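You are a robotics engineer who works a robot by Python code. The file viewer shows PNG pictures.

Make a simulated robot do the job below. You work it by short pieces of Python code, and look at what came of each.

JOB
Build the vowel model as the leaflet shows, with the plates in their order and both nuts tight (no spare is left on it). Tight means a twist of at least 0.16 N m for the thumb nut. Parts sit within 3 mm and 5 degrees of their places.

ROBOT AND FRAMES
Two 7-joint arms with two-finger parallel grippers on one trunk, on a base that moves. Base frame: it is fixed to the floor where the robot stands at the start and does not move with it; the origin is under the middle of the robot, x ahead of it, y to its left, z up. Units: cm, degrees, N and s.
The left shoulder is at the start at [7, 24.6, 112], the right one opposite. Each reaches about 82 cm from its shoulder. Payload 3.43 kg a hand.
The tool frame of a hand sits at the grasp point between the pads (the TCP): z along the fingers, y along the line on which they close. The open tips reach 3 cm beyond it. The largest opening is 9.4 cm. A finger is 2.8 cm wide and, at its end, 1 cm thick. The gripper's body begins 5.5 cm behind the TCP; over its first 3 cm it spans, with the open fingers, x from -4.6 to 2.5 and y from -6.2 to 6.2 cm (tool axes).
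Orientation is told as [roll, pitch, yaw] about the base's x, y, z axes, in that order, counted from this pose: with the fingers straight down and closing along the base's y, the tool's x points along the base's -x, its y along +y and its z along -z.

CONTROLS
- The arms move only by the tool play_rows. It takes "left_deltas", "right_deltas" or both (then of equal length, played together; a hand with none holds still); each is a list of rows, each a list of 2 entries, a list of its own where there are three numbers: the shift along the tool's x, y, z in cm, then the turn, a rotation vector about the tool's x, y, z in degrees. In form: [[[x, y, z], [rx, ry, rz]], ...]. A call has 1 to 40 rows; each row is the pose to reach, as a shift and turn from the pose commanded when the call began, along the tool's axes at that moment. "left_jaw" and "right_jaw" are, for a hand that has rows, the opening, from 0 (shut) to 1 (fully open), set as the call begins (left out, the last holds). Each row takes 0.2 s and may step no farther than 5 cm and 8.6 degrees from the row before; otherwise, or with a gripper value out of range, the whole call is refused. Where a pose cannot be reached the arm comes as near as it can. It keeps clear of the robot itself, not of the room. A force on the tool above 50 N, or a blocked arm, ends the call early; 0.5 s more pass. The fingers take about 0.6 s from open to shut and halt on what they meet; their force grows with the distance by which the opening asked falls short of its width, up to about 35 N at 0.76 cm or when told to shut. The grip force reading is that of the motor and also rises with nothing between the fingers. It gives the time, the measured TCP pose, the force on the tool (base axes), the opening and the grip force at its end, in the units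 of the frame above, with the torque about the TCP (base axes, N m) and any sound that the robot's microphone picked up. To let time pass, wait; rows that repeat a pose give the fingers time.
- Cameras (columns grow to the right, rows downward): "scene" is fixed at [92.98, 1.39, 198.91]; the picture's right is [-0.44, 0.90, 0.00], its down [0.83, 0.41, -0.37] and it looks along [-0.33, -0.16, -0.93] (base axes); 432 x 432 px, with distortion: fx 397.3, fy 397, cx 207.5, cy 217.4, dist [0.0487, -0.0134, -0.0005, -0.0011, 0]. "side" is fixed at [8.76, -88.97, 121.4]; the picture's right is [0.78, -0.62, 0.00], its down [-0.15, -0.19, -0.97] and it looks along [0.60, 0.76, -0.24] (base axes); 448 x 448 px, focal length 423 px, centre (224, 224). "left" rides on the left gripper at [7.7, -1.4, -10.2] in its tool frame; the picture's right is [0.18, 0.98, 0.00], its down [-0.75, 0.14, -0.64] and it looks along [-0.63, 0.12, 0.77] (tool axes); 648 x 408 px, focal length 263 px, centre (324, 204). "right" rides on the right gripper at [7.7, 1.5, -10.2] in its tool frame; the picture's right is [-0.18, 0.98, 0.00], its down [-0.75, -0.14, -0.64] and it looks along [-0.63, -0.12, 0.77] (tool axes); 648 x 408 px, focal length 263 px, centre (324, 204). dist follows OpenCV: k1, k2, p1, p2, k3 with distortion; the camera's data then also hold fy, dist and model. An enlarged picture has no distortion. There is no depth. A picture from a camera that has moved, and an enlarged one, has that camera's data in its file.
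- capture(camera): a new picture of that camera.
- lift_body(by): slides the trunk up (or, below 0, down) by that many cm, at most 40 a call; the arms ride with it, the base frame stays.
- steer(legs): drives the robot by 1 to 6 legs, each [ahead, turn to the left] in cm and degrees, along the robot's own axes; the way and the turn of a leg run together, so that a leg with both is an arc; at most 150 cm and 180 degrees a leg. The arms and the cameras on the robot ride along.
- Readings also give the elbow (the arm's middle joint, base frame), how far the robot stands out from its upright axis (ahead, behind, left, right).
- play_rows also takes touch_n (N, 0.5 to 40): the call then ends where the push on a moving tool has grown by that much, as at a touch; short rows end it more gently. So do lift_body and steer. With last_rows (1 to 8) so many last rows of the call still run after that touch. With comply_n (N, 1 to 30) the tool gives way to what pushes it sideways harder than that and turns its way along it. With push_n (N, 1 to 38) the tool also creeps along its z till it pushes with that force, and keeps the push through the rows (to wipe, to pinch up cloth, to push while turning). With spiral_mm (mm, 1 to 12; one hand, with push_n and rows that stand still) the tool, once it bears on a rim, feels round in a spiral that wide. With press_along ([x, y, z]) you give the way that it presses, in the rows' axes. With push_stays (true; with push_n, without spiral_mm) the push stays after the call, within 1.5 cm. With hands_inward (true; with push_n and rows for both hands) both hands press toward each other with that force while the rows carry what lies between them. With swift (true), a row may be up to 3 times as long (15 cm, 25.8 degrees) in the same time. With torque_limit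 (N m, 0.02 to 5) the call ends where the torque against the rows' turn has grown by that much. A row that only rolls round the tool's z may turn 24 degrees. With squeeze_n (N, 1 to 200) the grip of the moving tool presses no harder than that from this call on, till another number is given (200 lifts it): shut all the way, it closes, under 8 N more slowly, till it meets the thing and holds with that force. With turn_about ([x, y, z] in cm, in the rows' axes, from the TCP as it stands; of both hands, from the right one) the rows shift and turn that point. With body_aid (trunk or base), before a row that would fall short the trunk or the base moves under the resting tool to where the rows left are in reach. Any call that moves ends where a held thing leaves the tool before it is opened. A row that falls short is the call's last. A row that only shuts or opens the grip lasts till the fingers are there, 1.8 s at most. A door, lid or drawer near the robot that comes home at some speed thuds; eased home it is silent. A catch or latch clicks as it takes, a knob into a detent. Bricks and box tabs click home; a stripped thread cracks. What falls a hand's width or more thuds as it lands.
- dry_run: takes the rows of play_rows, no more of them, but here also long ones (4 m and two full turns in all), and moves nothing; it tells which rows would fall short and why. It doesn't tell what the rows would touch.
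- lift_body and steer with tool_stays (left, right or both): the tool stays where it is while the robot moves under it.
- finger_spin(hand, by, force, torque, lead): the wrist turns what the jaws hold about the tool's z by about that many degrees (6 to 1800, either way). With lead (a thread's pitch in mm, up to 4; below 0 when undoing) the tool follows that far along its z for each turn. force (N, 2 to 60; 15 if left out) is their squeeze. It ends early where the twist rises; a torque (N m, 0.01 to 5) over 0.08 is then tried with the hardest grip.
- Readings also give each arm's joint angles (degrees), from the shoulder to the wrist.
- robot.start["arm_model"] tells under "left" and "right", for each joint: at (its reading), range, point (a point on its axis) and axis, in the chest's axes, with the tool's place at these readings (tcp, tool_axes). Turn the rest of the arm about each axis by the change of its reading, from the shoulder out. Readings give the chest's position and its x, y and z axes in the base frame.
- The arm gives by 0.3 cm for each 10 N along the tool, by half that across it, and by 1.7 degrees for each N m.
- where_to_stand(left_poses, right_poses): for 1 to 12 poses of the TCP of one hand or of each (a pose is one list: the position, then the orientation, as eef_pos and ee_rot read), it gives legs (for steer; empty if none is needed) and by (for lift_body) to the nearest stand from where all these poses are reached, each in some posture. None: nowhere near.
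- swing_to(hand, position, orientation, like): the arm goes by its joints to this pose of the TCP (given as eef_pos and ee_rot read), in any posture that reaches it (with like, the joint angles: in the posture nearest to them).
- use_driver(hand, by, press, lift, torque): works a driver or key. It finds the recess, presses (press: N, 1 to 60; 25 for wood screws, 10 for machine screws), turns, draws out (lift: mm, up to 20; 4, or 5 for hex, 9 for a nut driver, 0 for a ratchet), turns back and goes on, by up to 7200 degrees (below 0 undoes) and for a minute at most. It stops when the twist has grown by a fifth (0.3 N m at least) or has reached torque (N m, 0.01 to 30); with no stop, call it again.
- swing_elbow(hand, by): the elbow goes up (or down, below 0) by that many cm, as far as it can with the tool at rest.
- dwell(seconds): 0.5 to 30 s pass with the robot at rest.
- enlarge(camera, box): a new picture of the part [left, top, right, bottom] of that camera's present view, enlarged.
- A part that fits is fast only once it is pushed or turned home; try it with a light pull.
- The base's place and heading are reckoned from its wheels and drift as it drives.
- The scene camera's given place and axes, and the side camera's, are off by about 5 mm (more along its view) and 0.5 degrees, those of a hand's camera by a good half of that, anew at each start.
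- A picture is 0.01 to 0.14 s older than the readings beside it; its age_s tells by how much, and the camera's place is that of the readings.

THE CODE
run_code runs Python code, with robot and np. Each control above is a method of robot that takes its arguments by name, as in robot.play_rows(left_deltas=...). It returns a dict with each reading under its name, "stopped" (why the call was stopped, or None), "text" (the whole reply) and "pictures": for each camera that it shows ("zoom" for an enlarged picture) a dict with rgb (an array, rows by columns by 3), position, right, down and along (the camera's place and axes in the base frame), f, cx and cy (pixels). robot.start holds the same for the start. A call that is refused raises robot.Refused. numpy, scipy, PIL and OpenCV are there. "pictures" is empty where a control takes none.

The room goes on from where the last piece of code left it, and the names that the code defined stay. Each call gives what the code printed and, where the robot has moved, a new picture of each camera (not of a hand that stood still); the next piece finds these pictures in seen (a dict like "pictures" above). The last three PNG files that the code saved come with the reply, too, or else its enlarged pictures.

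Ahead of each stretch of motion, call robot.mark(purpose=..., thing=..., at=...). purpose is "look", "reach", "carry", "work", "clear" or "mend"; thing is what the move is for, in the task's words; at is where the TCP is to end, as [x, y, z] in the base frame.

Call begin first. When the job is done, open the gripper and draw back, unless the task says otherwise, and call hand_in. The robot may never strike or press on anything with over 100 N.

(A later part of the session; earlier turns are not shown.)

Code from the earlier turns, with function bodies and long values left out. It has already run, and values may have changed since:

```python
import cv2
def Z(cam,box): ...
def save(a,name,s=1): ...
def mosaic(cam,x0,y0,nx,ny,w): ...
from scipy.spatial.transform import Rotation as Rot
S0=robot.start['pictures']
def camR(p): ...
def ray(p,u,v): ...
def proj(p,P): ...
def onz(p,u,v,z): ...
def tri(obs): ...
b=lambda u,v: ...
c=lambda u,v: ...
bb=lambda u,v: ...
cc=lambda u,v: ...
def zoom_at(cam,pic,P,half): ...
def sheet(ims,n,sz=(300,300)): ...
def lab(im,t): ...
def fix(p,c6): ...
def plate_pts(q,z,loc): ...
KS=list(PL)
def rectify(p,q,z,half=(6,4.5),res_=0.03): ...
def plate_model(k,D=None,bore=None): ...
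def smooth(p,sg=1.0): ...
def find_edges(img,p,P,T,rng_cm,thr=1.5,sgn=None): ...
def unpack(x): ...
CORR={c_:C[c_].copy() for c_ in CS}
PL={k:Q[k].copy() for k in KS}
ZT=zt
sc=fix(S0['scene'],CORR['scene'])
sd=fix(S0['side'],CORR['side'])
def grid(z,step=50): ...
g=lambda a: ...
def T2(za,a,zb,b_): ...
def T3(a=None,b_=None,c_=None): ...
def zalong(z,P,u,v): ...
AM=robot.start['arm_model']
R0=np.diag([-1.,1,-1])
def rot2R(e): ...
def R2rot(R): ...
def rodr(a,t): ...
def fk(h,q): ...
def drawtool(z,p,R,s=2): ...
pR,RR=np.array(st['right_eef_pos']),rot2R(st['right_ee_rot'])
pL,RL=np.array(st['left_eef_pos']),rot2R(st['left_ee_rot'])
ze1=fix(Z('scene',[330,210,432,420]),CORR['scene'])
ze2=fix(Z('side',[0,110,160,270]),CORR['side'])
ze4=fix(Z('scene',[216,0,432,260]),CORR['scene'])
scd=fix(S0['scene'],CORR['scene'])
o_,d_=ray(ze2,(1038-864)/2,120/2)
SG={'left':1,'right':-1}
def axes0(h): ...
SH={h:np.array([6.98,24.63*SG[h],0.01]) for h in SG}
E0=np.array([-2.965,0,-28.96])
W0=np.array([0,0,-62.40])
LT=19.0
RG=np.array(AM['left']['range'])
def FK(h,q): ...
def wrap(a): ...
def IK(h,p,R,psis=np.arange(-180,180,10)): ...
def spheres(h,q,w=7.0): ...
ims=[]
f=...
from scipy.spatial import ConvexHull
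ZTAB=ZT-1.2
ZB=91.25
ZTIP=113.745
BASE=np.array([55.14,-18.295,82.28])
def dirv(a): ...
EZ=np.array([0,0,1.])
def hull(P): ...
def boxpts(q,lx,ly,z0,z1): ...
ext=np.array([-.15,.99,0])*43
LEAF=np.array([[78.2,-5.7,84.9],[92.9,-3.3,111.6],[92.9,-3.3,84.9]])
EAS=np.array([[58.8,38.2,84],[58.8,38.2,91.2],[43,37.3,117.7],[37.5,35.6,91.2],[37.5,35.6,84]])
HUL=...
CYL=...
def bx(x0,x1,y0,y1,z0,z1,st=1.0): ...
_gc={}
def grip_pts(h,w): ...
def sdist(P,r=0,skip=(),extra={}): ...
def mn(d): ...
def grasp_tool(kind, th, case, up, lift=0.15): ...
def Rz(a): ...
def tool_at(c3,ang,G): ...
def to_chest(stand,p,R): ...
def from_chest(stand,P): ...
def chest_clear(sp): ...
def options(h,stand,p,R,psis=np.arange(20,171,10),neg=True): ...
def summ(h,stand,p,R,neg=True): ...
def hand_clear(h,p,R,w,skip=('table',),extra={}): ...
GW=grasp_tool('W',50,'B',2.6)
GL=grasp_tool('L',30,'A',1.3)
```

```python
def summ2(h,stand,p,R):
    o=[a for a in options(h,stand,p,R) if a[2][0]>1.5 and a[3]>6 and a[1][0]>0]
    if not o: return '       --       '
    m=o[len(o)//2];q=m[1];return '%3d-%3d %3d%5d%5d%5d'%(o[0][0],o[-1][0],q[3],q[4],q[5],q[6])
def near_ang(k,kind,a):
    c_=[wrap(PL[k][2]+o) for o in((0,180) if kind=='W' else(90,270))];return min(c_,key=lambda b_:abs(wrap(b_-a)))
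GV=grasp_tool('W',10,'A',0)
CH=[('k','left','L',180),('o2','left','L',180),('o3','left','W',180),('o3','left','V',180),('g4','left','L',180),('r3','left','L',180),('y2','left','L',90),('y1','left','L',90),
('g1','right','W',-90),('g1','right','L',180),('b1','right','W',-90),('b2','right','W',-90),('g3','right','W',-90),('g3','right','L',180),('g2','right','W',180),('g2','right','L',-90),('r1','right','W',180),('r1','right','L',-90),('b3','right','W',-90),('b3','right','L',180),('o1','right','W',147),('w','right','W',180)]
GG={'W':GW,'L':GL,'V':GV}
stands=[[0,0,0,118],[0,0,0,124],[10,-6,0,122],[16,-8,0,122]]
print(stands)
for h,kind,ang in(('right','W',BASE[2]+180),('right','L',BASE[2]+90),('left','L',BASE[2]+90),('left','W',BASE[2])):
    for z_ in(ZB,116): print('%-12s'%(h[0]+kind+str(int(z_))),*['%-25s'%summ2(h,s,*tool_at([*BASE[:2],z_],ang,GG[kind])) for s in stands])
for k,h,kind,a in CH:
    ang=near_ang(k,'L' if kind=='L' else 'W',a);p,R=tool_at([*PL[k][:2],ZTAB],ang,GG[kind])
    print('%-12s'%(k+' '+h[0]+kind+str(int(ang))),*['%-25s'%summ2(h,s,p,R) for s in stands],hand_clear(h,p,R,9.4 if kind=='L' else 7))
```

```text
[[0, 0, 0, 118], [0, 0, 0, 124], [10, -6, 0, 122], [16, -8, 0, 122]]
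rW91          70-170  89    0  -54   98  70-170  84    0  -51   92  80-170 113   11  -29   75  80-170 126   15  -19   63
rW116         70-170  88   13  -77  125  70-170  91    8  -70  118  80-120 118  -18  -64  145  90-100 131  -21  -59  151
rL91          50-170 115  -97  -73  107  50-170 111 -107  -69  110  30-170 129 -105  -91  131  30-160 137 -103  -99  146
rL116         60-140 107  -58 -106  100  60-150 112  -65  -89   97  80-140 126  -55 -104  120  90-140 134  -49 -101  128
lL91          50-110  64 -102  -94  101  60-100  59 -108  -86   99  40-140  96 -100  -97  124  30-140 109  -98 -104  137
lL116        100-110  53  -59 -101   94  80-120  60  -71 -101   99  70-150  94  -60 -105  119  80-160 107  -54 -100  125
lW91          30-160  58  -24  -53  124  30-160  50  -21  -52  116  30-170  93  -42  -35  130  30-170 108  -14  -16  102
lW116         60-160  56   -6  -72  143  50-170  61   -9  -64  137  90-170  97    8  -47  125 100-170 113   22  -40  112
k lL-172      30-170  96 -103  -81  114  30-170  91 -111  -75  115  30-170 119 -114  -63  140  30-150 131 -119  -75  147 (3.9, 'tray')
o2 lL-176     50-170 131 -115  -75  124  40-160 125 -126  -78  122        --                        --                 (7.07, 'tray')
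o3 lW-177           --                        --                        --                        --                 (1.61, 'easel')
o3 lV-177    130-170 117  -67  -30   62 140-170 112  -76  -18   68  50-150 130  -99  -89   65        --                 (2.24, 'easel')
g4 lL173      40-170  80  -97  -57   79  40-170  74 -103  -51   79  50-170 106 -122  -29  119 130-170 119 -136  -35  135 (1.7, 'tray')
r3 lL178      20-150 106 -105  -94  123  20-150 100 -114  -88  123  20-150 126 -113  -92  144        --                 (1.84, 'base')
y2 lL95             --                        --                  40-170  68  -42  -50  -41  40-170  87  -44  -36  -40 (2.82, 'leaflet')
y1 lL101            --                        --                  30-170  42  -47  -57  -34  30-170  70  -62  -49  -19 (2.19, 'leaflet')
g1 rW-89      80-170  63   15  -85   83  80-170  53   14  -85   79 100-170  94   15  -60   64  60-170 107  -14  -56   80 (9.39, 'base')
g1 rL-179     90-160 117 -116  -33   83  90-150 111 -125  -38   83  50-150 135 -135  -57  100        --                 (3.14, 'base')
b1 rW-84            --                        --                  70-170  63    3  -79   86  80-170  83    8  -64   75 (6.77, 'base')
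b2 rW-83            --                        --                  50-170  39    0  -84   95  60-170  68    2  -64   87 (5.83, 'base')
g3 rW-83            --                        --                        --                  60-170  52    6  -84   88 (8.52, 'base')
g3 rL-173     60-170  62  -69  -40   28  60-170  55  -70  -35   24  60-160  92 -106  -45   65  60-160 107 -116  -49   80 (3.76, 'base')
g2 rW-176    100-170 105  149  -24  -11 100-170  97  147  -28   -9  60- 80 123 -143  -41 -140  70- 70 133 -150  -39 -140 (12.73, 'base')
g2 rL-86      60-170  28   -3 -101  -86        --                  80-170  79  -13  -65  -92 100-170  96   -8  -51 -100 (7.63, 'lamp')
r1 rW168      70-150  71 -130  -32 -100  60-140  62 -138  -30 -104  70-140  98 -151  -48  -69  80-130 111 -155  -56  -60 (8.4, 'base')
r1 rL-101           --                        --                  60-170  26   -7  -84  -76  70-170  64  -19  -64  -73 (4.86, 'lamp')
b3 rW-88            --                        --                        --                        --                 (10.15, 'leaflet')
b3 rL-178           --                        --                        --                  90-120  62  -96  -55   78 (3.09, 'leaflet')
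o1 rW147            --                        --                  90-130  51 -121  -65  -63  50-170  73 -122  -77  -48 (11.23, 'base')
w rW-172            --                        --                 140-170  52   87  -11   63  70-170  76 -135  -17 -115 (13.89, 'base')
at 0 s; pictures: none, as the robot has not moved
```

```python
for a,b_ in(((378,165),(778,320)),((330,355),(662,487))):
    for z_ in np.arange(90,130,.25):
        A_=onz(ze4,a[0]/2,a[1]/2,z_);B_=onz(ze4,b_[0]/2,b_[1]/2,z_)
        if abs(A_[1]+B_[1])<0.1: print(A_,B_)
GW=grasp_tool('W',55,'B',0.6);GL=grasp_tool('L',30,'A',0.8);GLB=grasp_tool('L',30,'B',1.0);GV=grasp_tool('W',20,'A',0);GL4=grasp_tool('L',40,'A',0.3)
GG={'W':GW,'L':GL,'V':GV,'LB':GLB,'L4':GL4}
def table_(stands,places,CH):
    print(stands)
    for h,kind,ang,zs in places:
        for z_ in zs: print('%-12s'%(h[0]+kind+str(int(z_))),*['%-25s'%summ2(h,s,*tool_at([*BASE[:2],z_],ang,GG[kind])) for s in stands])
    for k,h,kind,a in CH:
        ang=near_ang(k,'L' if kind[0]=='L' else 'W',a);p,R=tool_at([*PL[k][:2],ZTAB],ang,GG[kind])
        print('%-12s'%(k+' '+h[0]+kind+str(int(ang))),*['%-25s'%summ2(h,s,p,R) for s in stands],hand_clear(h,p,R,9.4 if kind[0]=='L' else 7))
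table_([[5,0,0,120],[10,0,0,120],[14,0,0,120],[18,0,0,120]],[('right','W',BASE[2]+180,(ZB,116)),('right','L',BASE[2]+90,(ZB,116)),('left','L',BASE[2]+90,(ZB,116)),('left','LB',BASE[2]+90,(100,116))],
[('k','left','L',180),('o2','left','L',180),('o3','left','LB',-90),('o3','left','V',180),('g4','left','L',180),('r3','left','L',180),('r3','right','L',180),('y2','left','L',90),('y1','left','L',90),('y1','right','L',-90),('y2','right','L',-90),
('g1','right','W',-90),('b1','right','W',-90),('b2','right','W',-90),('g3','right','L',180),('g2','right','V',180),('r1','right','V',180),('b3','right','L4',180),('o1','right','L4',-120),('o1','right','V',147),('w','right','V',180)])
```

```text
[  1.3   -18.374 108.25 ] [  2.122  18.276 108.25 ]
[  1.552 -18.321 108.5  ] [  2.372  18.229 108.5  ]
[  1.804 -18.268 108.75 ] [  2.622  18.182 108.75 ]
[  2.057 -18.215 109.   ] [  2.872  18.134 109.   ]
[  2.309 -18.161 109.25 ] [  3.122  18.087 109.25 ]
[  2.561 -18.108 109.5  ] [  3.372  18.04  109.5  ]
[  2.814 -18.055 109.75 ] [  3.622  17.993 109.75 ]
[  3.066 -18.002 110.   ] [  3.873  17.945 110.   ]
[  3.318 -17.949 110.25 ] [  4.123  17.898 110.25 ]
[  3.571 -17.895 110.5  ] [  4.373  17.851 110.5  ]
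[  3.823 -17.842 110.75 ] [  4.623  17.804 110.75 ]
[  4.075 -17.789 111.   ] [  4.873  17.756 111.   ]
[  4.328 -17.736 111.25 ] [  5.123  17.709 111.25 ]
[  4.58  -17.682 111.5  ] [  5.373  17.662 111.5  ]
[  4.832 -17.629 111.75 ] [  5.623  17.615 111.75 ]
[  5.085 -17.576 112.   ] [  5.873  17.567 112.   ]
[  5.337 -17.523 112.25 ] [  6.123  17.52  112.25 ]
[  5.589 -17.47  112.5  ] [  6.373  17.473 112.5  ]
[  5.842 -17.416 112.75 ] [  6.623  17.426 112.75 ]
[  6.094 -17.363 113.   ] [  6.873  17.378 113.   ]
[  6.346 -17.31  113.25 ] [  7.124  17.331 113.25 ]
[  6.599 -17.257 113.5  ] [  7.374  17.284 113.5  ]
[  6.851 -17.204 113.75 ] [  7.624  17.237 113.75 ]
[  7.103 -17.15  114.   ] [  7.874  17.189 114.   ]
[  7.356 -17.097 114.25 ] [  8.124  17.142 114.25 ]
[  7.608 -17.044 114.5  ] [  8.374  17.095 114.5  ]
[  7.86  -16.991 114.75 ] [  8.624  17.048 114.75 ]
[  8.113 -16.937 115.   ] [  8.874  17.    115.   ]
[  8.365 -16.884 115.25 ] [  9.124  16.953 115.25 ]
[  8.617 -16.831 115.5  ] [  9.374  16.906 115.5  ]
[  8.87  -16.778 115.75 ] [  9.624  16.859 115.75 ]
[  9.122 -16.725 116.   ] [  9.874  16.811 116.   ]
[  9.374 -16.671 116.25 ] [ 10.124  16.764 116.25 ]
[  9.627 -16.618 116.5  ] [ 10.375  16.717 116.5  ]
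[  8.037 -17.206  90.   ] [ 8.102 17.21  90.   ]
[  8.232 -17.164  90.25 ] [ 8.296 17.173 90.25 ]
[  8.427 -17.122  90.5  ] [ 8.491 17.136 90.5  ]
[  8.622 -17.081  90.75 ] [ 8.686 17.099 90.75 ]
[  8.816 -17.039  91.   ] [ 8.881 17.062 91.   ]
[  9.011 -16.997  91.25 ] [ 9.075 17.026 91.25 ]
[  9.206 -16.956  91.5  ] [ 9.27  16.989 91.5  ]
[  9.401 -16.914  91.75 ] [ 9.465 16.952 91.75 ]
[  9.596 -16.872  92.   ] [ 9.66  16.915 92.   ]
[  9.791 -16.831  92.25 ] [ 9.854 16.878 92.25 ]
[  9.986 -16.789  92.5  ] [10.049 16.841 92.5  ]
[ 10.181 -16.747  92.75 ] [10.244 16.804 92.75 ]
[ 10.375 -16.706  93.   ] [10.438 16.767 93.   ]
[ 10.57  -16.664  93.25 ] [10.633 16.73  93.25 ]
[ 10.765 -16.622  93.5  ] [10.828 16.693 93.5  ]
[ 10.96  -16.581  93.75 ] [11.023 16.656 93.75 ]
[ 11.155 -16.539  94.   ] [11.217 16.619 94.   ]
[ 11.35  -16.497  94.25 ] [11.412 16.582 94.25 ]
[ 11.545 -16.456  94.5  ] [11.607 16.545 94.5  ]
[ 11.739 -16.414  94.75 ] [11.801 16.508 94.75 ]
[ 11.934 -16.372  95.   ] [11.996 16.471 95.   ]
[[5, 0, 0, 120], [10, 0, 0, 120], [14, 0, 0, 120], [18, 0, 0, 120]]
rW91          80-170  99   19  -46   76  90-170 111   17  -40   71 100-170 119   34  -39   54  50-170 126  -22  -38   97
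rW116         70-170 103   14  -66  117  80-100 114  -15  -73  145        --                  80- 80 130  -19  -78  157
rL91          50-170 124 -103  -75  115  50-170 134 -106  -78  123        --                        --                
rL116         70-130 118  -58 -107  106  80-120 128  -53 -111  113  80-120 135  -48 -116  120        --                
lL91          50-110  73 -103  -98  110  50-120  83  -96  -98  121  60-110  89  -94 -102  129  60-110  94  -92 -107  137
lL116         80-120  67  -65 -110  108  80-120  77  -62 -116  119  80-120  84  -59 -120  128  80-120  89  -56 -125  136
lLB100        50-130  76  -87 -102  -67  50-130  86  -85 -108  -56  50-130  92  -82 -112  -48  60-120  97  -79 -117  -40
lLB116        80-120  68  -65 -110  -71  80-120  78  -62 -116  -60  80-120  84  -59 -120  -51  80-120  89  -55 -125  -42
k lL-172      20-170 105 -101  -61  130  20-160 114 -103  -65  140  20-160 121 -104  -61  151 120-150 127 -105  -64  160 (3.9, 'tray')
o2 lL-176     50-150 137 -122  -85  129        --                        --                        --                 (6.57, 'tray')
o3 lLB-87     70-170 117  -68  -77   10 160-170 127  -63  -46    6 150-170 134  -73  -54   19        --                 (0.83, 'tray')
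o3 lV-177     90-120 132 -110  -61   89        --                        --                        --                 (2.14, 'easel')
g4 lL173      40-170  91  -96  -29   98 140-170 103 -111  -25  121 140-170 112 -120  -29  134 140-170 119 -126  -33  146 (1.7, 'tray')
r3 lL178      20-150 111 -103  -82  137  20-150 118 -102  -87  147  90-140 123 -100  -83  158        --                 (1.85, 'base')
r3 rL178      20-160 117 -109  -98  134  30-150 124 -108 -104  145 100-130 129 -103  -84  162        --                 (1.85, 'base')
y2 lL95       40-170  38  -30  -61  -45  30-170  63  -52  -56  -30  30-170  76  -27  -35  -42  30-170  87  -36  -28  -35 (2.84, 'leaflet')
y1 lL101            --                  50-120  20  -50  -65  -34  30-150  50  -63  -58  -18  20-150  65  -71  -56   -7 (2.56, 'leaflet')
y1 rL-78            --                  80-110  42  -30  -82  -65  50-170  62  -27  -70  -65  50-170  77  -33  -64  -62 (4.47, 'leaflet')
y2 rL-84            --                        --                 150-170  78   29  -43  -93 130-170  89   12  -34  -87 (1.55, 'base')
g1 rW-89      90-170  75   15  -79   76 100-170  86   21  -74   66  70-170  94   -2  -74   79  60-170 101   -6  -73   78 (7.6, 'base')
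b1 rW-84      60-170  23   22 -111   94  70-170  54   12  -92   87  80-170  68   17  -84   78  90-170  79   13  -78   75 (5.01, 'base')
b2 rW-83            --                  50-170  33    8  -96   95  60-170  56   12  -81   88  70-170  70    7  -73   85 (5.4, 'base')
g3 rL-173     60-170  76  -83  -36   40  70-170  91  -95  -36   53  70-160 101 -104  -36   61  80-150 110 -111  -37   69 (3.9, 'base')
g2 rV-176     80-170  93  -70  -36   29 100-170 104  -74  -25   31  70-170 112  -89  -41   40  50-170 120  -95  -59   39 (11.8, 'base')
r1 rV168      60-170  42  -56  -56   31  60-170  65  -67  -52   42  70-170  78  -75  -50   49  80-170  90  -76  -41   53 (9.87, 'base')
b3 rL4-178          --                        --                        --                        --                 (3.08, 'leaflet')
o1 rL4-122          --                        --                        --                  60-170  43   -6  -58  -67 (16.93, 'base')
o1 rV147            --                        --                  50-150  25  -77  -71   66  50-170  54  -77  -68   80 (14.72, 'base')
w rV-172            --                        --                        --                  50-170  35  -53  -61    3 (15.56, 'base')
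at 0 s; pictures: none, as the robot has not moved
```

```python
def chest_clear(sp):
    d=np.abs(sp[3:,:3]-[2,0,-5])-[10.5,16.8,13];return (np.linalg.norm(np.maximum(d,0),axis=1)+np.minimum(d.max(1),0)-sp[3:,3]).min()
def detail(h,stand,p,R):
    for a in options(h,stand,p,R,np.arange(30,171,20)):
        if a[1][0]>0: print('   ',a[0],np.round(a[1]).astype(int),a[2],round(a[3]))
print('o3');detail('left',[11,0,0,124],*tool_at([*PL['o3'][:2],ZTAB],near_ang('o3','L',-90),grasp_tool('L',35,'B',1)))
print('lL top');detail('left',[0,0,0,122],*tool_at([*BASE[:2],115],BASE[2]+90,GL))
print('g4');detail('left',[0,0,0,122],*tool_at([*PL['g4'][:2],ZTAB],near_ang('g4','L',180),GL))
print('rW top');detail('right',[11,0,0,122],*tool_at([*BASE[:2],115],BASE[2]+180,GW))
print('b3 L20');detail('right',[22,0,0,122],*tool_at([*PL['b3'][:2],ZTAB],near_ang('b3','L',180),grasp_tool('L',20,'A',1.5)))
print('b3 place');detail('right',[22,0,0,122],*tool_at([*BASE[:2],115],BASE[2]+90,grasp_tool('L',20,'A',1.5)))
print('b3 W');detail('right',[22,0,0,118],*tool_at([*PL['b3'][:2],ZTAB],near_ang('b3','W',-90),grasp_tool('W',40,'B',2)))
print('b3 W place');detail('right',[22,0,0,118],*tool_at([*BASE[:2],115],BASE[2]+180,grasp_tool('W',40,'B',2)))
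```

```text
o3
    70 [  37   53  108  123  -72 -160   47] (0.01, 'easel') 4
    90 [  69   54   75  123  -78 -133   38] (-1.05, 'easel') 21
    110 [  94   45   48  123  -78 -111   33] (-2.49, 'easel') 21
    130 [108  30  31 123 -76 -90  29] (-0.35, 'easel') 21
    150 [117  14  20 123 -73 -70  24] (2.56, 'easel') 21
    170 [122  -4  12 123 -67 -50  16] (8.72, 'easel') 19
lL top
    70 [  91  -19  114   58  -89 -120  101] (np.float64(10.2), 'chest') 4
    90 [ 101  -16  100   58  -77 -108   99] (np.float64(10.14), 'chest') 7
    110 [112 -15  86  58 -65 -96  96] (np.float64(9.18), 'chest') 8
    130 [123 -17  71  58 -51 -85  91] (np.float64(7.78), 'chest') 6
    150 [133 -22  58  58 -36 -75  83] (np.float64(6.32), 'chest') 1
g4
    30 [  38   10  143   75 -138  -89   53] (6.33, 'easel') 4
    50 [  47   19  126   75 -127  -83   62] (4.5, 'easel') 21
    70 [  60   24  106   75 -118  -75   69] (3.09, 'easel') 41
    90 [  74   25   84   75 -109  -65   75] (2.3, 'easel') 48
    110 [  88   22   64   75 -101  -53   79] (2.2, 'easel') 45
    130 [ 99  14  45  75 -93 -41  81] (4.22, 'easel') 37
    150 [107   4  28  75 -82 -27  79] (6.02, 'easel') 27
    170 [111  -8  13  75 -60 -15  67] (11.33, 'easel') 15
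rW top
    90 [125  82  65 118 -19 -71 143] (16.2, 'rodR') 26
    110 [169  67  13 118   0 -62 123] (16.2, 'rodR') 1
    170 [169  13 -14 118  72 -80  77] (np.float64(13.77), 'chest') 1
b3 L20
    50 [  45   24  130   80 -115  -97   67] (1.01, 'rodR') 17
    70 [  59   31  109   80 -105  -87   72] (3.27, 'rodR') 38
    90 [ 75  32  86  80 -97 -74  74] (4.45, 'rodR') 55
    110 [ 90  29  63  80 -88 -61  75] (4.72, 'rodR') 52
    130 [102  21  44  80 -77 -46  73] (5.19, 'rodR') 44
    150 [110   9  27  80 -62 -33  65] (6.0, 'rodR') 32
    170 [115  -3  12  80 -32 -21  44] (6.17, 'rodL') 20
b3 place
b3 W
    50 [  55   25  137   52  -62 -101  130] (7.44, 'base') 10
    70 [ 63  31 115  52 -48 -90 125] (8.84, 'rodR') 32
    90 [ 74  33  92  52 -32 -81 118] (9.08, 'rodR') 50
    110 [ 85  31  68  52 -14 -73 109] (8.44, 'rodR') 50
    130 [ 94  26  46  52   8 -70  99] (7.38, 'rodR') 49
    150 [100  19  26  52  31 -70  89] (6.02, 'rodR') 42
    170 [103  10   8  52  55 -73  82] (4.42, 'rodR') 33
b3 W place
at 0 s; pictures: none, as the robot has not moved
```

```python
import itertools,time
PS=np.arange(70,151,20)
def score(h,stand,p,R):
    return len({a[0] for a in options(h,stand,p,R,PS) if a[2][0]>2.5 and a[3]>7 and a[1][0]>0})
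GG={'W':GW,'L':GL,'V':GV,'LB':grasp_tool('L',35,'B',1),'L2':grasp_tool('L',20,'A',1.5),'W4':grasp_tool('W',40,'B',2)}
CH=[('k','left','L',180),('o2','left','L',180),('o3','left','LB',-90),('o3','left','V',180),('g4','left','L',180),('r3','left','L',180),('y2','left','L',90),('y1','left','L',90),
('g1','right','W',-90),('g1','right','L',180),('b1','right','W',-90),('b2','right','W',-90),('g3','right','L',180),('g2','right','V',180),('r1','right','V',180),('r1','right','L',-90),('b3','right','L2',180),('b3','left','L',180),('b3','right','W4',-90),('o1','right','L',-120),('o1','right','V',147),('w','right','V',180)]
PP=[(h[0]+kind+str(int(z_)),h,*tool_at([*BASE[:2],z_],ang,GG[kind])) for h,kind,ang,zs in[('right','W',BASE[2]+180,(95,115)),('right','L',BASE[2]+90,(100,115)),('left','L',BASE[2]+90,(ZB,115)),('right','V',BASE[2]+180,(115,))] for z_ in zs]
PP+=[('lnut','left',np.array([55,-18,117.]),R0),('nut1','left',np.array([54.5,29.9,89]),R0),('bar','left',np.array([68,25.6,89]),Rz(-90)@R0)]
for k,h,kind,a in CH: PP.append((k+h[0]+kind,h,*tool_at([*PL[k][:2],ZTAB],near_ang(k,'L' if kind[0]=='L' else 'W',a),GG[kind])))
stands=[[0,0,0,124],[11,0,0,124],[18,0,0,124],[10,-10,0,124],[16,-8,0,124],[20,-8,0,124],[12,-16,0,124],[17,-16,0,124],[17,-16,8,124],[15,-24,8,124],[20,-24,8,124],[18,-3,-15,124]]
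t0=time.time()
for i in range(4): print('%-8s'%'xyhz'[i],*['%4d'%s[i] for s in stands])
for nm,h,p,R in PP: print('%-8s'%nm,*['%4s'%(score(h,s,p,R) or '.') for s in stands])
print(time.time()-t0)
```

```text
x           0   11   18   10   16   20   12   17   17   15   20   18
y           0    0    0  -10   -8   -8  -16  -16  -16  -24  -24   -3
h           0    0    0    0    0    0    0    0    8    8    8  -15
z         124  124  124  124  124  124  124  124  124  124  124  124
rW95        5    4    5    5    4    4    5    5    4    3    3    5
rW115       5    1    1    4    1    .    3    2    .    2    .    5
rL100       5    .    .    5    .    .    5    5    4    4    2    5
rL115       5    4    .    4    3    .    4    4    3    3    2    4
lL91        2    2    2    4    4    4    5    5    4    5    5    4
lL115       2    5    4    5    4    4    5    4    5    5    4    4
rV115       5    4    2    5    4    4    5    5    4    5    5    5
lnut        .    .    3    5    5    5    5    5    5    5    4    4
nut1        .    .    .    .    .    .    1    .    .    4    3    .
bar         .    .    .    1    1    1    2    1    1    5    5    1
klL         5    2    1    3    1    2    4    3    4    5    4    .
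o2lL        5    .    .    .    .    .    .    .    .    3    .    .
o3lLB       5    1    1    4    1    .    4    5    4    3    5    .
o3lV        1    .    .    3    .    .    4    3    3    5    4    .
g4lL        4    1    1    1    2    2    5    3    3    5    3    2
r3lL        5    3    .    2    .    .    3    .    .    .    .    .
y2lL        .    5    2    5    3    3    5    5    5    5    5    3
y1lL        .    .    5    5    5    5    5    5    5    5    5    5
g1rW        4    3    5    4    5    5    4    4    5    4    5    4
g1rL        4    4    .    4    .    .    5    .    .    .    .    3
b1rW        .    5    4    5    4    4    5    5    4    5    4    5
b2rW        .    5    5    5    5    5    5    5    5    5    5    5
g3rL        5    5    4    5    5    5    5    5    5    5    5    5
g2rV        5    3    5    4    3    5    5    4    5    4    4    5
r1rV        .    5    4    5    5    5    5    5    5    5    5    5
r1rL        .    .    5    5    5    4    5    5    4    5    4    5
b3rL2       .    .    2    .    .    5    .    .    5    .    5    .
b3lL        .    .    .    .    .    4    .    5    .    .    5    5
b3rW4       .    .    .    .    .    5    .    .    5    .    5    .
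o1rL        .    .    5    .    5    5    .    5    5    5    5    .
o1rV        .    .    5    .    5    5    .    5    5    5    5    .
wrV         .    .    5    .    5    5    .    5    5    5    5    .
2.511011838912964
at 0 s; pictures: none, as the robot has not moved
```

```python
GG['V0']=grasp_tool('W',0.01,'A',0)
CH=[('k','left','L',180),('o1','right','L',-120),('g4','left','L',180),('b1','right','W',-90),('b2','right','W',-90),('g1','right','W',-90),('y2','left','L',90),('r1','right','L',-90),('o3','left','LB',-90),('y1','left','L',90),('g3','right','L',180),('b3','left','L',180),('g2','right','V',180),('o2','left','V0',90),('r3','left','V0',90),('w','right','V',180)]
PP=[(h[0]+kind+str(int(z_)),h,*tool_at([*BASE[:2],z_],ang,GG[kind])) for h,kind,ang,zs in[('right','W',BASE[2]+180,(95,115)),('right','L',BASE[2]+90,(92.5,115)),('left','L',BASE[2]+90,(ZB,115)),('right','V',BASE[2]+180,(115,)),('left','V0',BASE[2],(115,))] for z_ in zs]
PP+=[('lnut','left',np.array([55,-18,117.]),R0),('nut1','left',np.array([54.5,29.9,89]),R0),('bar','left',np.array([68,25.6,89]),Rz(-90)@R0)]
for k,h,kind,a in CH: PP.append((k+h[0]+kind,h,*tool_at([*PL[k][:2],ZTAB],near_ang(k,'L' if kind[0]=='L' else 'W',a),GG[kind])))
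res_=[]
for s in itertools.product((14,16,18,20),(-15,-19,-23),(-6,0,6),(118,124)):
    v=[score(h,s,p,R) for nm,h,p,R in PP];res_.append((sum(np.sqrt(v))+3*min(v),s,v))
res_.sort(key=lambda a:-a[0]);print([a[0] for a in PP])
for a in res_[:8]: print(round(a[0],1),a[1],a[2])
print('rear table',onz(scd,240,14,84.9),onz(scd,430,52,84.9),'frame feet',onz(scd,50,78,0),onz(scd,110,94,0))
print('lamp ring',onz(scd,47,240,86),onz(scd,15,274,86),onz(scd,20,212,86))
zl=fix(Z('scene',[0,0,216,300]),CORR['scene']);zl2=fix(Z('scene',[216,0,432,100]),CORR['scene']);save(np.hstack([g(zl['rgb']),g(zl2['rgb'])]),'a.png',2)
```

```text
['rW95', 'rW115', 'rL92', 'rL115', 'lL91', 'lL115', 'rV115', 'lV0115', 'lnut', 'nut1', 'bar', 'klL', 'o1rL', 'g4lL', 'b1rW', 'b2rW', 'g1rW', 'y2lL', 'r1rL', 'o3lLB', 'y1lL', 'g3rL', 'b3lL', 'g2rV', 'o2lV0', 'r3lV0', 'wrV']
65.7 (16, -23, 0, 124) [3, 3, 4, 4, 5, 4, 5, 4, 4, 5, 4, 4, 5, 3, 5, 5, 4, 5, 5, 5, 5, 5, 5, 5, 4, 5, 5]
65.2 (14, -23, 0, 118) [3, 3, 5, 4, 5, 3, 5, 4, 4, 3, 5, 4, 5, 4, 5, 5, 4, 5, 5, 4, 5, 5, 4, 5, 4, 5, 5]
65.0 (18, -23, 0, 124) [3, 3, 4, 3, 5, 3, 5, 4, 4, 4, 4, 5, 5, 3, 5, 5, 4, 5, 5, 4, 5, 5, 5, 5, 4, 5, 5]
63.6 (16, -23, 6, 124) [3, 2, 5, 3, 5, 5, 5, 4, 5, 3, 5, 5, 5, 5, 5, 5, 5, 5, 5, 5, 5, 5, 4, 5, 5, 5, 5]
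61.8 (14, -23, 6, 118) [2, 2, 5, 3, 5, 4, 5, 4, 4, 4, 5, 4, 5, 5, 5, 5, 3, 5, 5, 5, 5, 5, 3, 4, 5, 5, 5]
61.4 (16, -23, 6, 118) [3, 2, 4, 3, 5, 4, 5, 4, 4, 3, 5, 4, 5, 4, 5, 5, 4, 5, 5, 4, 5, 5, 4, 4, 4, 5, 5]
58.9 (16, -19, 0, 124) [5, 3, 5, 4, 5, 4, 5, 4, 5, 1, 2, 4, 5, 4, 5, 5, 4, 5, 5, 4, 5, 5, 5, 5, 4, 5, 5]
56.2 (14, -19, 6, 118) [3, 1, 5, 3, 5, 4, 4, 4, 4, 2, 2, 5, 5, 5, 4, 5, 5, 5, 5, 3, 5, 5, 2, 4, 3, 5, 5]
rear table [-31.206 -46.502  84.9  ] [-44.292  24.314  84.9  ] frame feet [ -20.818 -165.116    0.   ] [ -27.205 -125.66     0.   ]
lamp ring [ 79.423 -59.339  86.   ] [ 92.006 -61.425  86.   ] [ 75.51  -71.929  86.   ]
at 0 s; pictures: a.png
```

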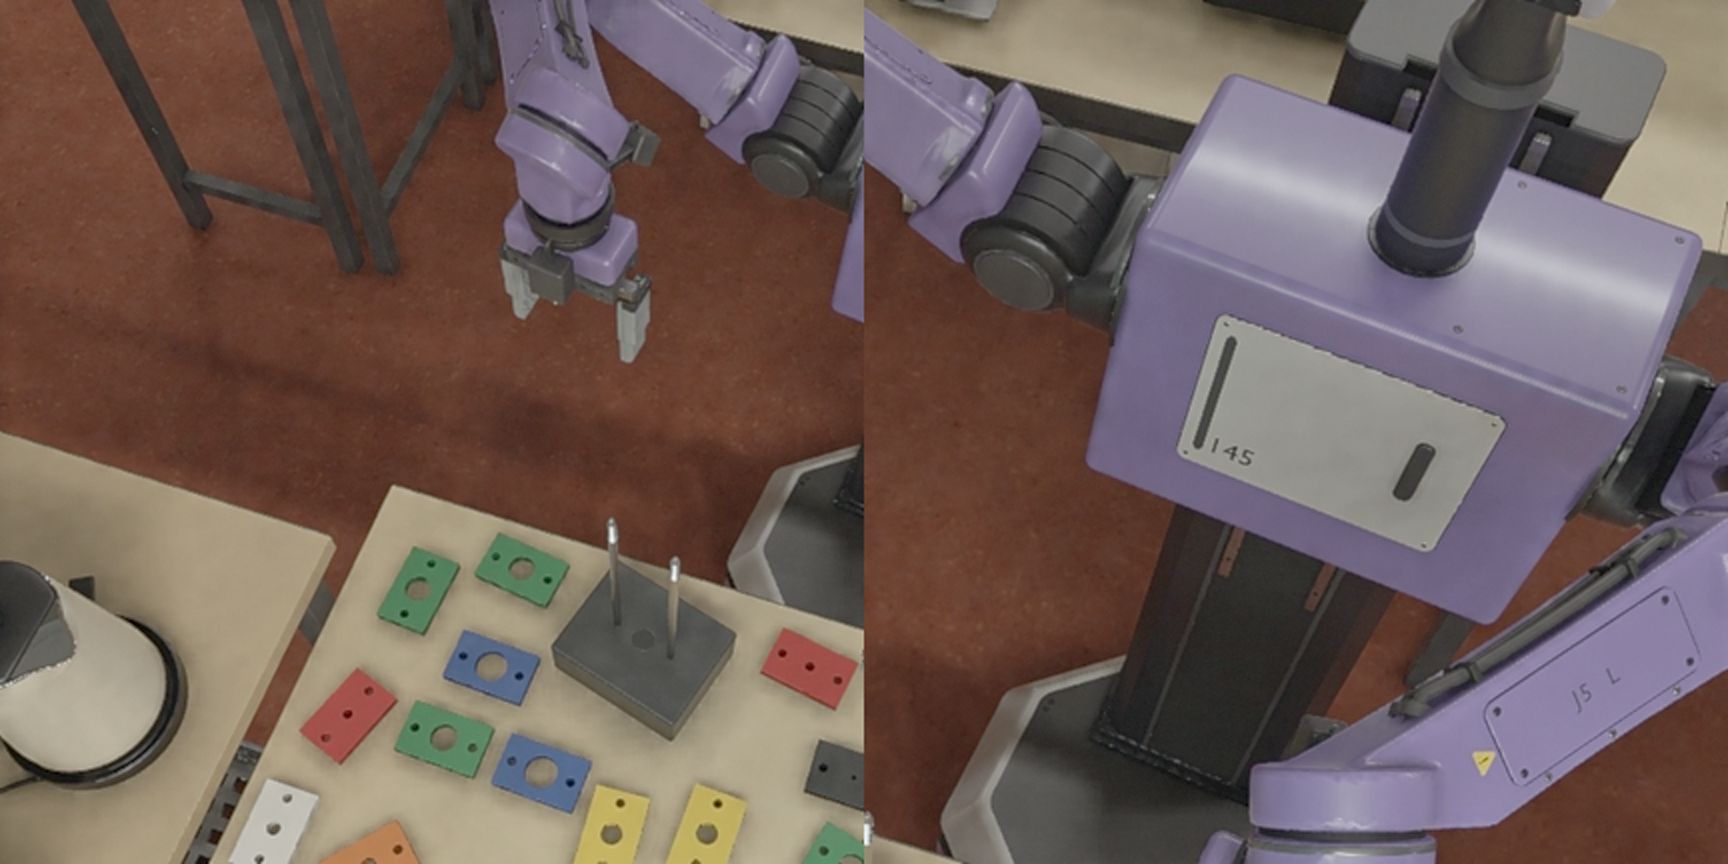

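```python
CYL['lamp']=(84.5,-68,10,112)
TC={'left':(np.array([55.9,8.1,115.75]),RL),'right':(np.array([39.73,-32.09,118.63]),RR)}
def cam_in_tool(pic,p,R):
    q=dict(pic);q['position']=R.T@(pic['position']-p)
    for a in('right','down','along'): q[a]=R.T@pic[a]
    return q
def line(im,z,a,b_,s,col=(0,255,0)):
    uv=proj(z,np.array([a,b_],float))*s*16;cv2.line(im,tuple(np.round(uv[0]).astype(int)),tuple(np.round(uv[1]).astype(int)),col,1,cv2.LINE_AA,4)
ZF={};rows=[]
for h in SG:
    row=[]
    for sg in(-1,1):
        q=cam_in_tool(fix(S0[h],CORR[h]),*TC[h]);u,v=proj(q,[0,sg*4.9,1.5])[0]
        z=Z(h,[u-50,v-32,u+50,v+32]);ZF[h,sg]=z;zq=cam_in_tool(fix(z,CORR[h]),*TC[h])
        im=cv2.resize(g(z['rgb']),None,fx=1.3,fy=1.3,interpolation=cv2.INTER_CUBIC)
        y=sg*4.7
        line(im,zq,(1.4,y,3),(-1.4,y,3),1.3);line(im,zq,(1.4,y,3),(1.4,y,0),1.3);line(im,zq,(-1.4,y,3),(-1.4,y,0),1.3);line(im,zq,(1.4,y,3),(1.4,y+sg,3),1.3);line(im,zq,(1.4,y+sg,0),(1.4,y+sg,3),1.3)
        row.append(im)
    rows.append(np.hstack(row));print(h,q['position'],camR(q))
save(np.vstack(rows),'a.png')
rows=[]
ZG={}
for h in SG:
    row=[]
    for cam,pic in(('side',sd),('scene',sc)):
        z=fix(zoom_at(cam,pic,TC[h][0]+[0,0,-1],8),CORR[cam]);ZG[h,cam]=z;zq=cam_in_tool(z,*TC[h]);s=800/z['rgb'].shape[0]
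        im=cv2.resize(g(z['rgb']),(800,800),interpolation=cv2.INTER_CUBIC)
        for sg in(-1,1):
            for y in(sg*4.7,sg*5.7):
                line(im,zq,(1.4,y,3),(-1.4,y,3),s);line(im,zq,(1.4,y,3),(1.4,y,0),s);line(im,zq,(-1.4,y,3),(-1.4,y,0),s)
            for x_ in(-1.4,1.4): line(im,zq,(x_,sg*4.7,3),(x_,sg*5.7,3),s)
        row.append(im)
    rows.append(np.hstack(row))
save(np.vstack(rows),'b.png')
```

```text
left [  8.099  -1.693 -10.496] [[ 0.183  0.983  0.002]
 [-0.753  0.141 -0.643]
 [-0.632  0.116  0.766]]
right [ 7.573  1.672 -9.795] [[-0.185  0.983 -0.001]
 [-0.754 -0.143 -0.641]
 [-0.63  -0.118  0.768]]
at 0 s; pictures: a.png, b.png
```

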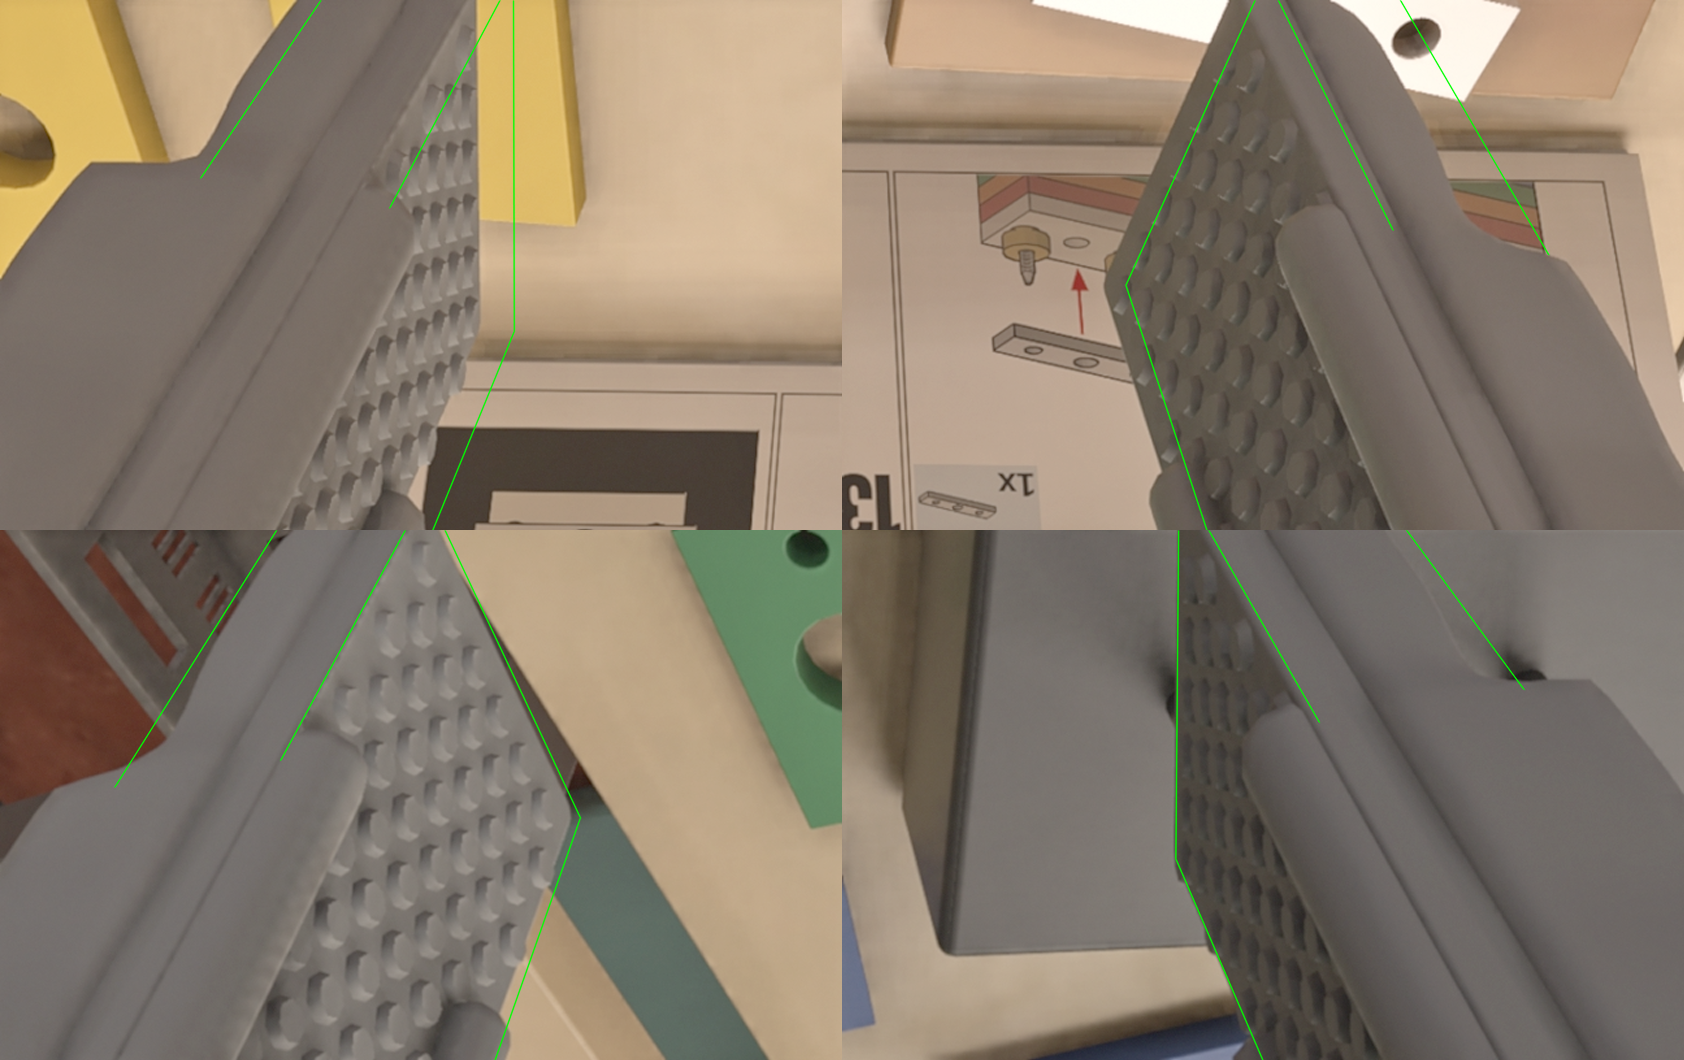

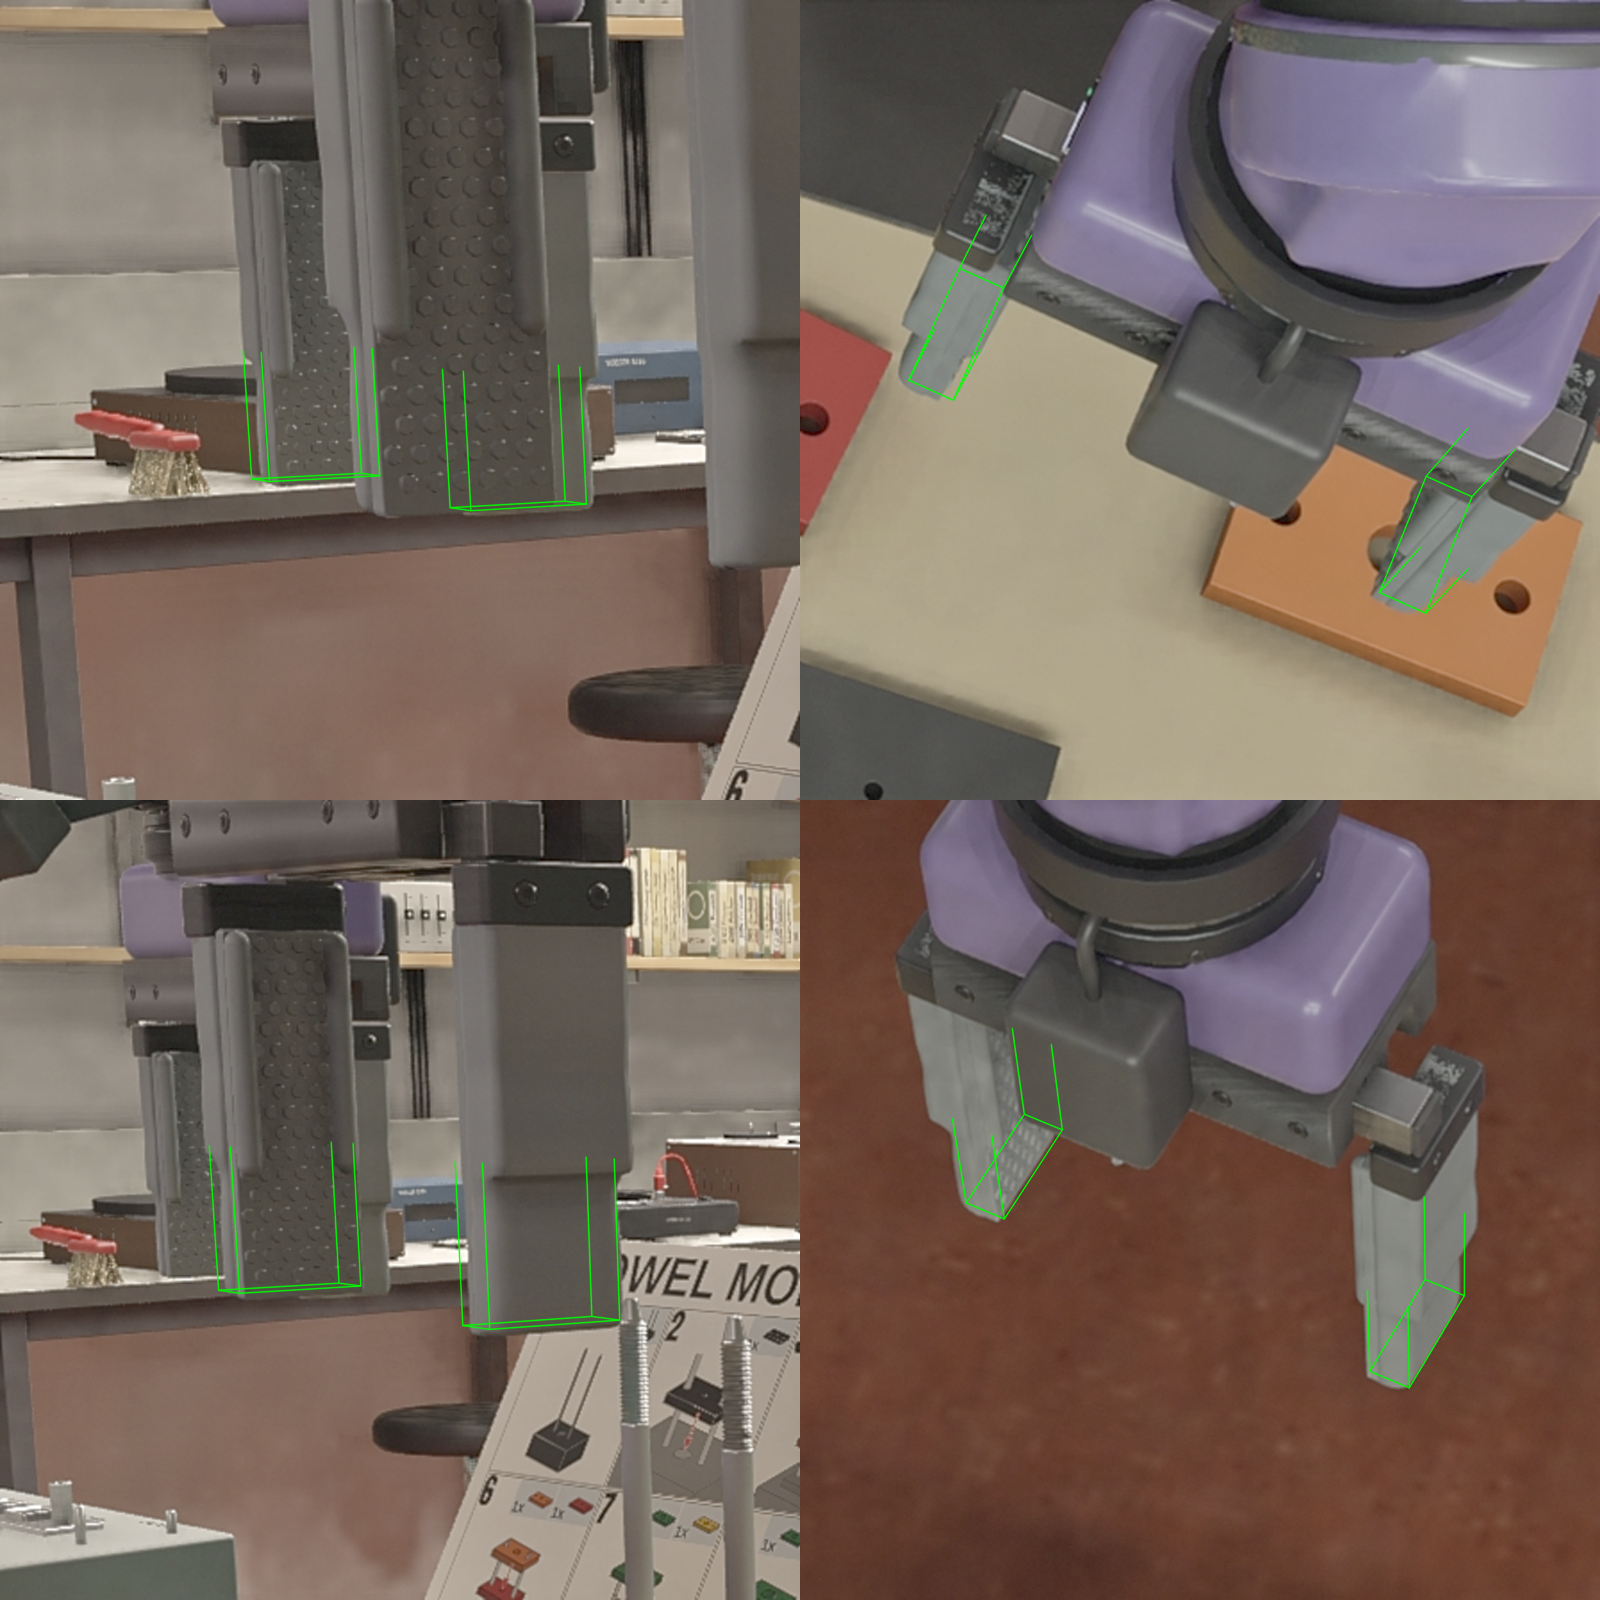

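```python
TW={'left':(np.array([55.92,7.92,115.66]),RL),'right':(np.array([39.75,-32.11,118.54]),RR)}
MOUNT={}
for h in SG:
    q=cam_in_tool(fix(S0[h],CORR[h]),*TW[h]);MOUNT[h]=(q['position'],camR(q))
    print(h,MOUNT[h][0])
def brief(r,hs=('left','right')):
    print('t',r.get('time_s'),'stopped',r['stopped'],'| base',r.get('robot x, y, heading'),'chest',r.get('chest position'))
    for h in hs:
        if h+'_eef_pos' in r: print(' ',h,r[h+'_eef_pos'],r[h+'_ee_rot'],'F',r[h+'_force'],'T',r[h+'_torque'],'w',r[h+'_gripper_width'],r[h+'_finger_force'],'\n     q',r[h+'_joint angles'],'elb',r[h+'_elbow'])
    known=('time_s','left_','right_','trunk travel','robot x','stands out','chest ')
    for l in r['text'].split('\n'):
        if l.strip() and not l.startswith(known): print('  >>',l)
robot.mark(purpose='reach',thing='black plate',at=[56.2,6.3,88.3])
r=robot.lift_body(by=11);brief(r)
r=robot.steer(legs=[[6,-65],[18.7,0],[4,67]]);brief(r);last=r
```

```text
left [  8.119  -1.513 -10.586]
right [ 7.593  1.692 -9.885]
t 1.9 stopped None | base [0.12, 0.06, 0.1] chest [0.05, -0.11, 122.65]
  left [55.91, 7.88, 126.72] [0.0, 0.1, 0.0] F [-0.2, -1.0, 0.7] T [-0.04, 0.01, -0.01] w 9.4 0.0 
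     q [143.2, 1.9, 35.4, 62.5, 11.8, -105.6, 63.3] elb [26.15, 23.96, 144.57]
  right [39.84, -32.06, 129.63] [0.0, 0.0, 0.0] F [0.0, -0.4, 0.1] T [0.04, -0.01, 0.02] w 9.42 0.1 
     q [169.8, 59.2, 39.6, 106.3, -4.2, -131.2, 82.6] elb [12.21, -48.57, 138.46]
t 10.0 stopped None | base [15.88, -22.56, 1.9] chest [15.66, -22.21, 122.86]
  left [71.29, -12.13, 126.76] [0.1, -0.1, 2.0] F [0.8, 0.3, 0.1] T [-0.04, -0.02, -0.02] w 9.4 0.1 
     q [143.3, 1.8, 35.3, 62.4, 11.9, -105.6, 63.2] elb [41.36, 2.58, 144.57]
  right [56.47, -53.04, 129.55] [0.1, -0.1, 2.1] F [-0.6, 0.1, 0.5] T [-0.02, -0.03, 0.01] w 9.42 0.0 
     q [170.0, 59.0, 39.4, 106.3, -4.1, -131.0, 82.5] elb [29.16, -70.31, 138.71]
at 10 s; pictures: scene, right, left, side
```

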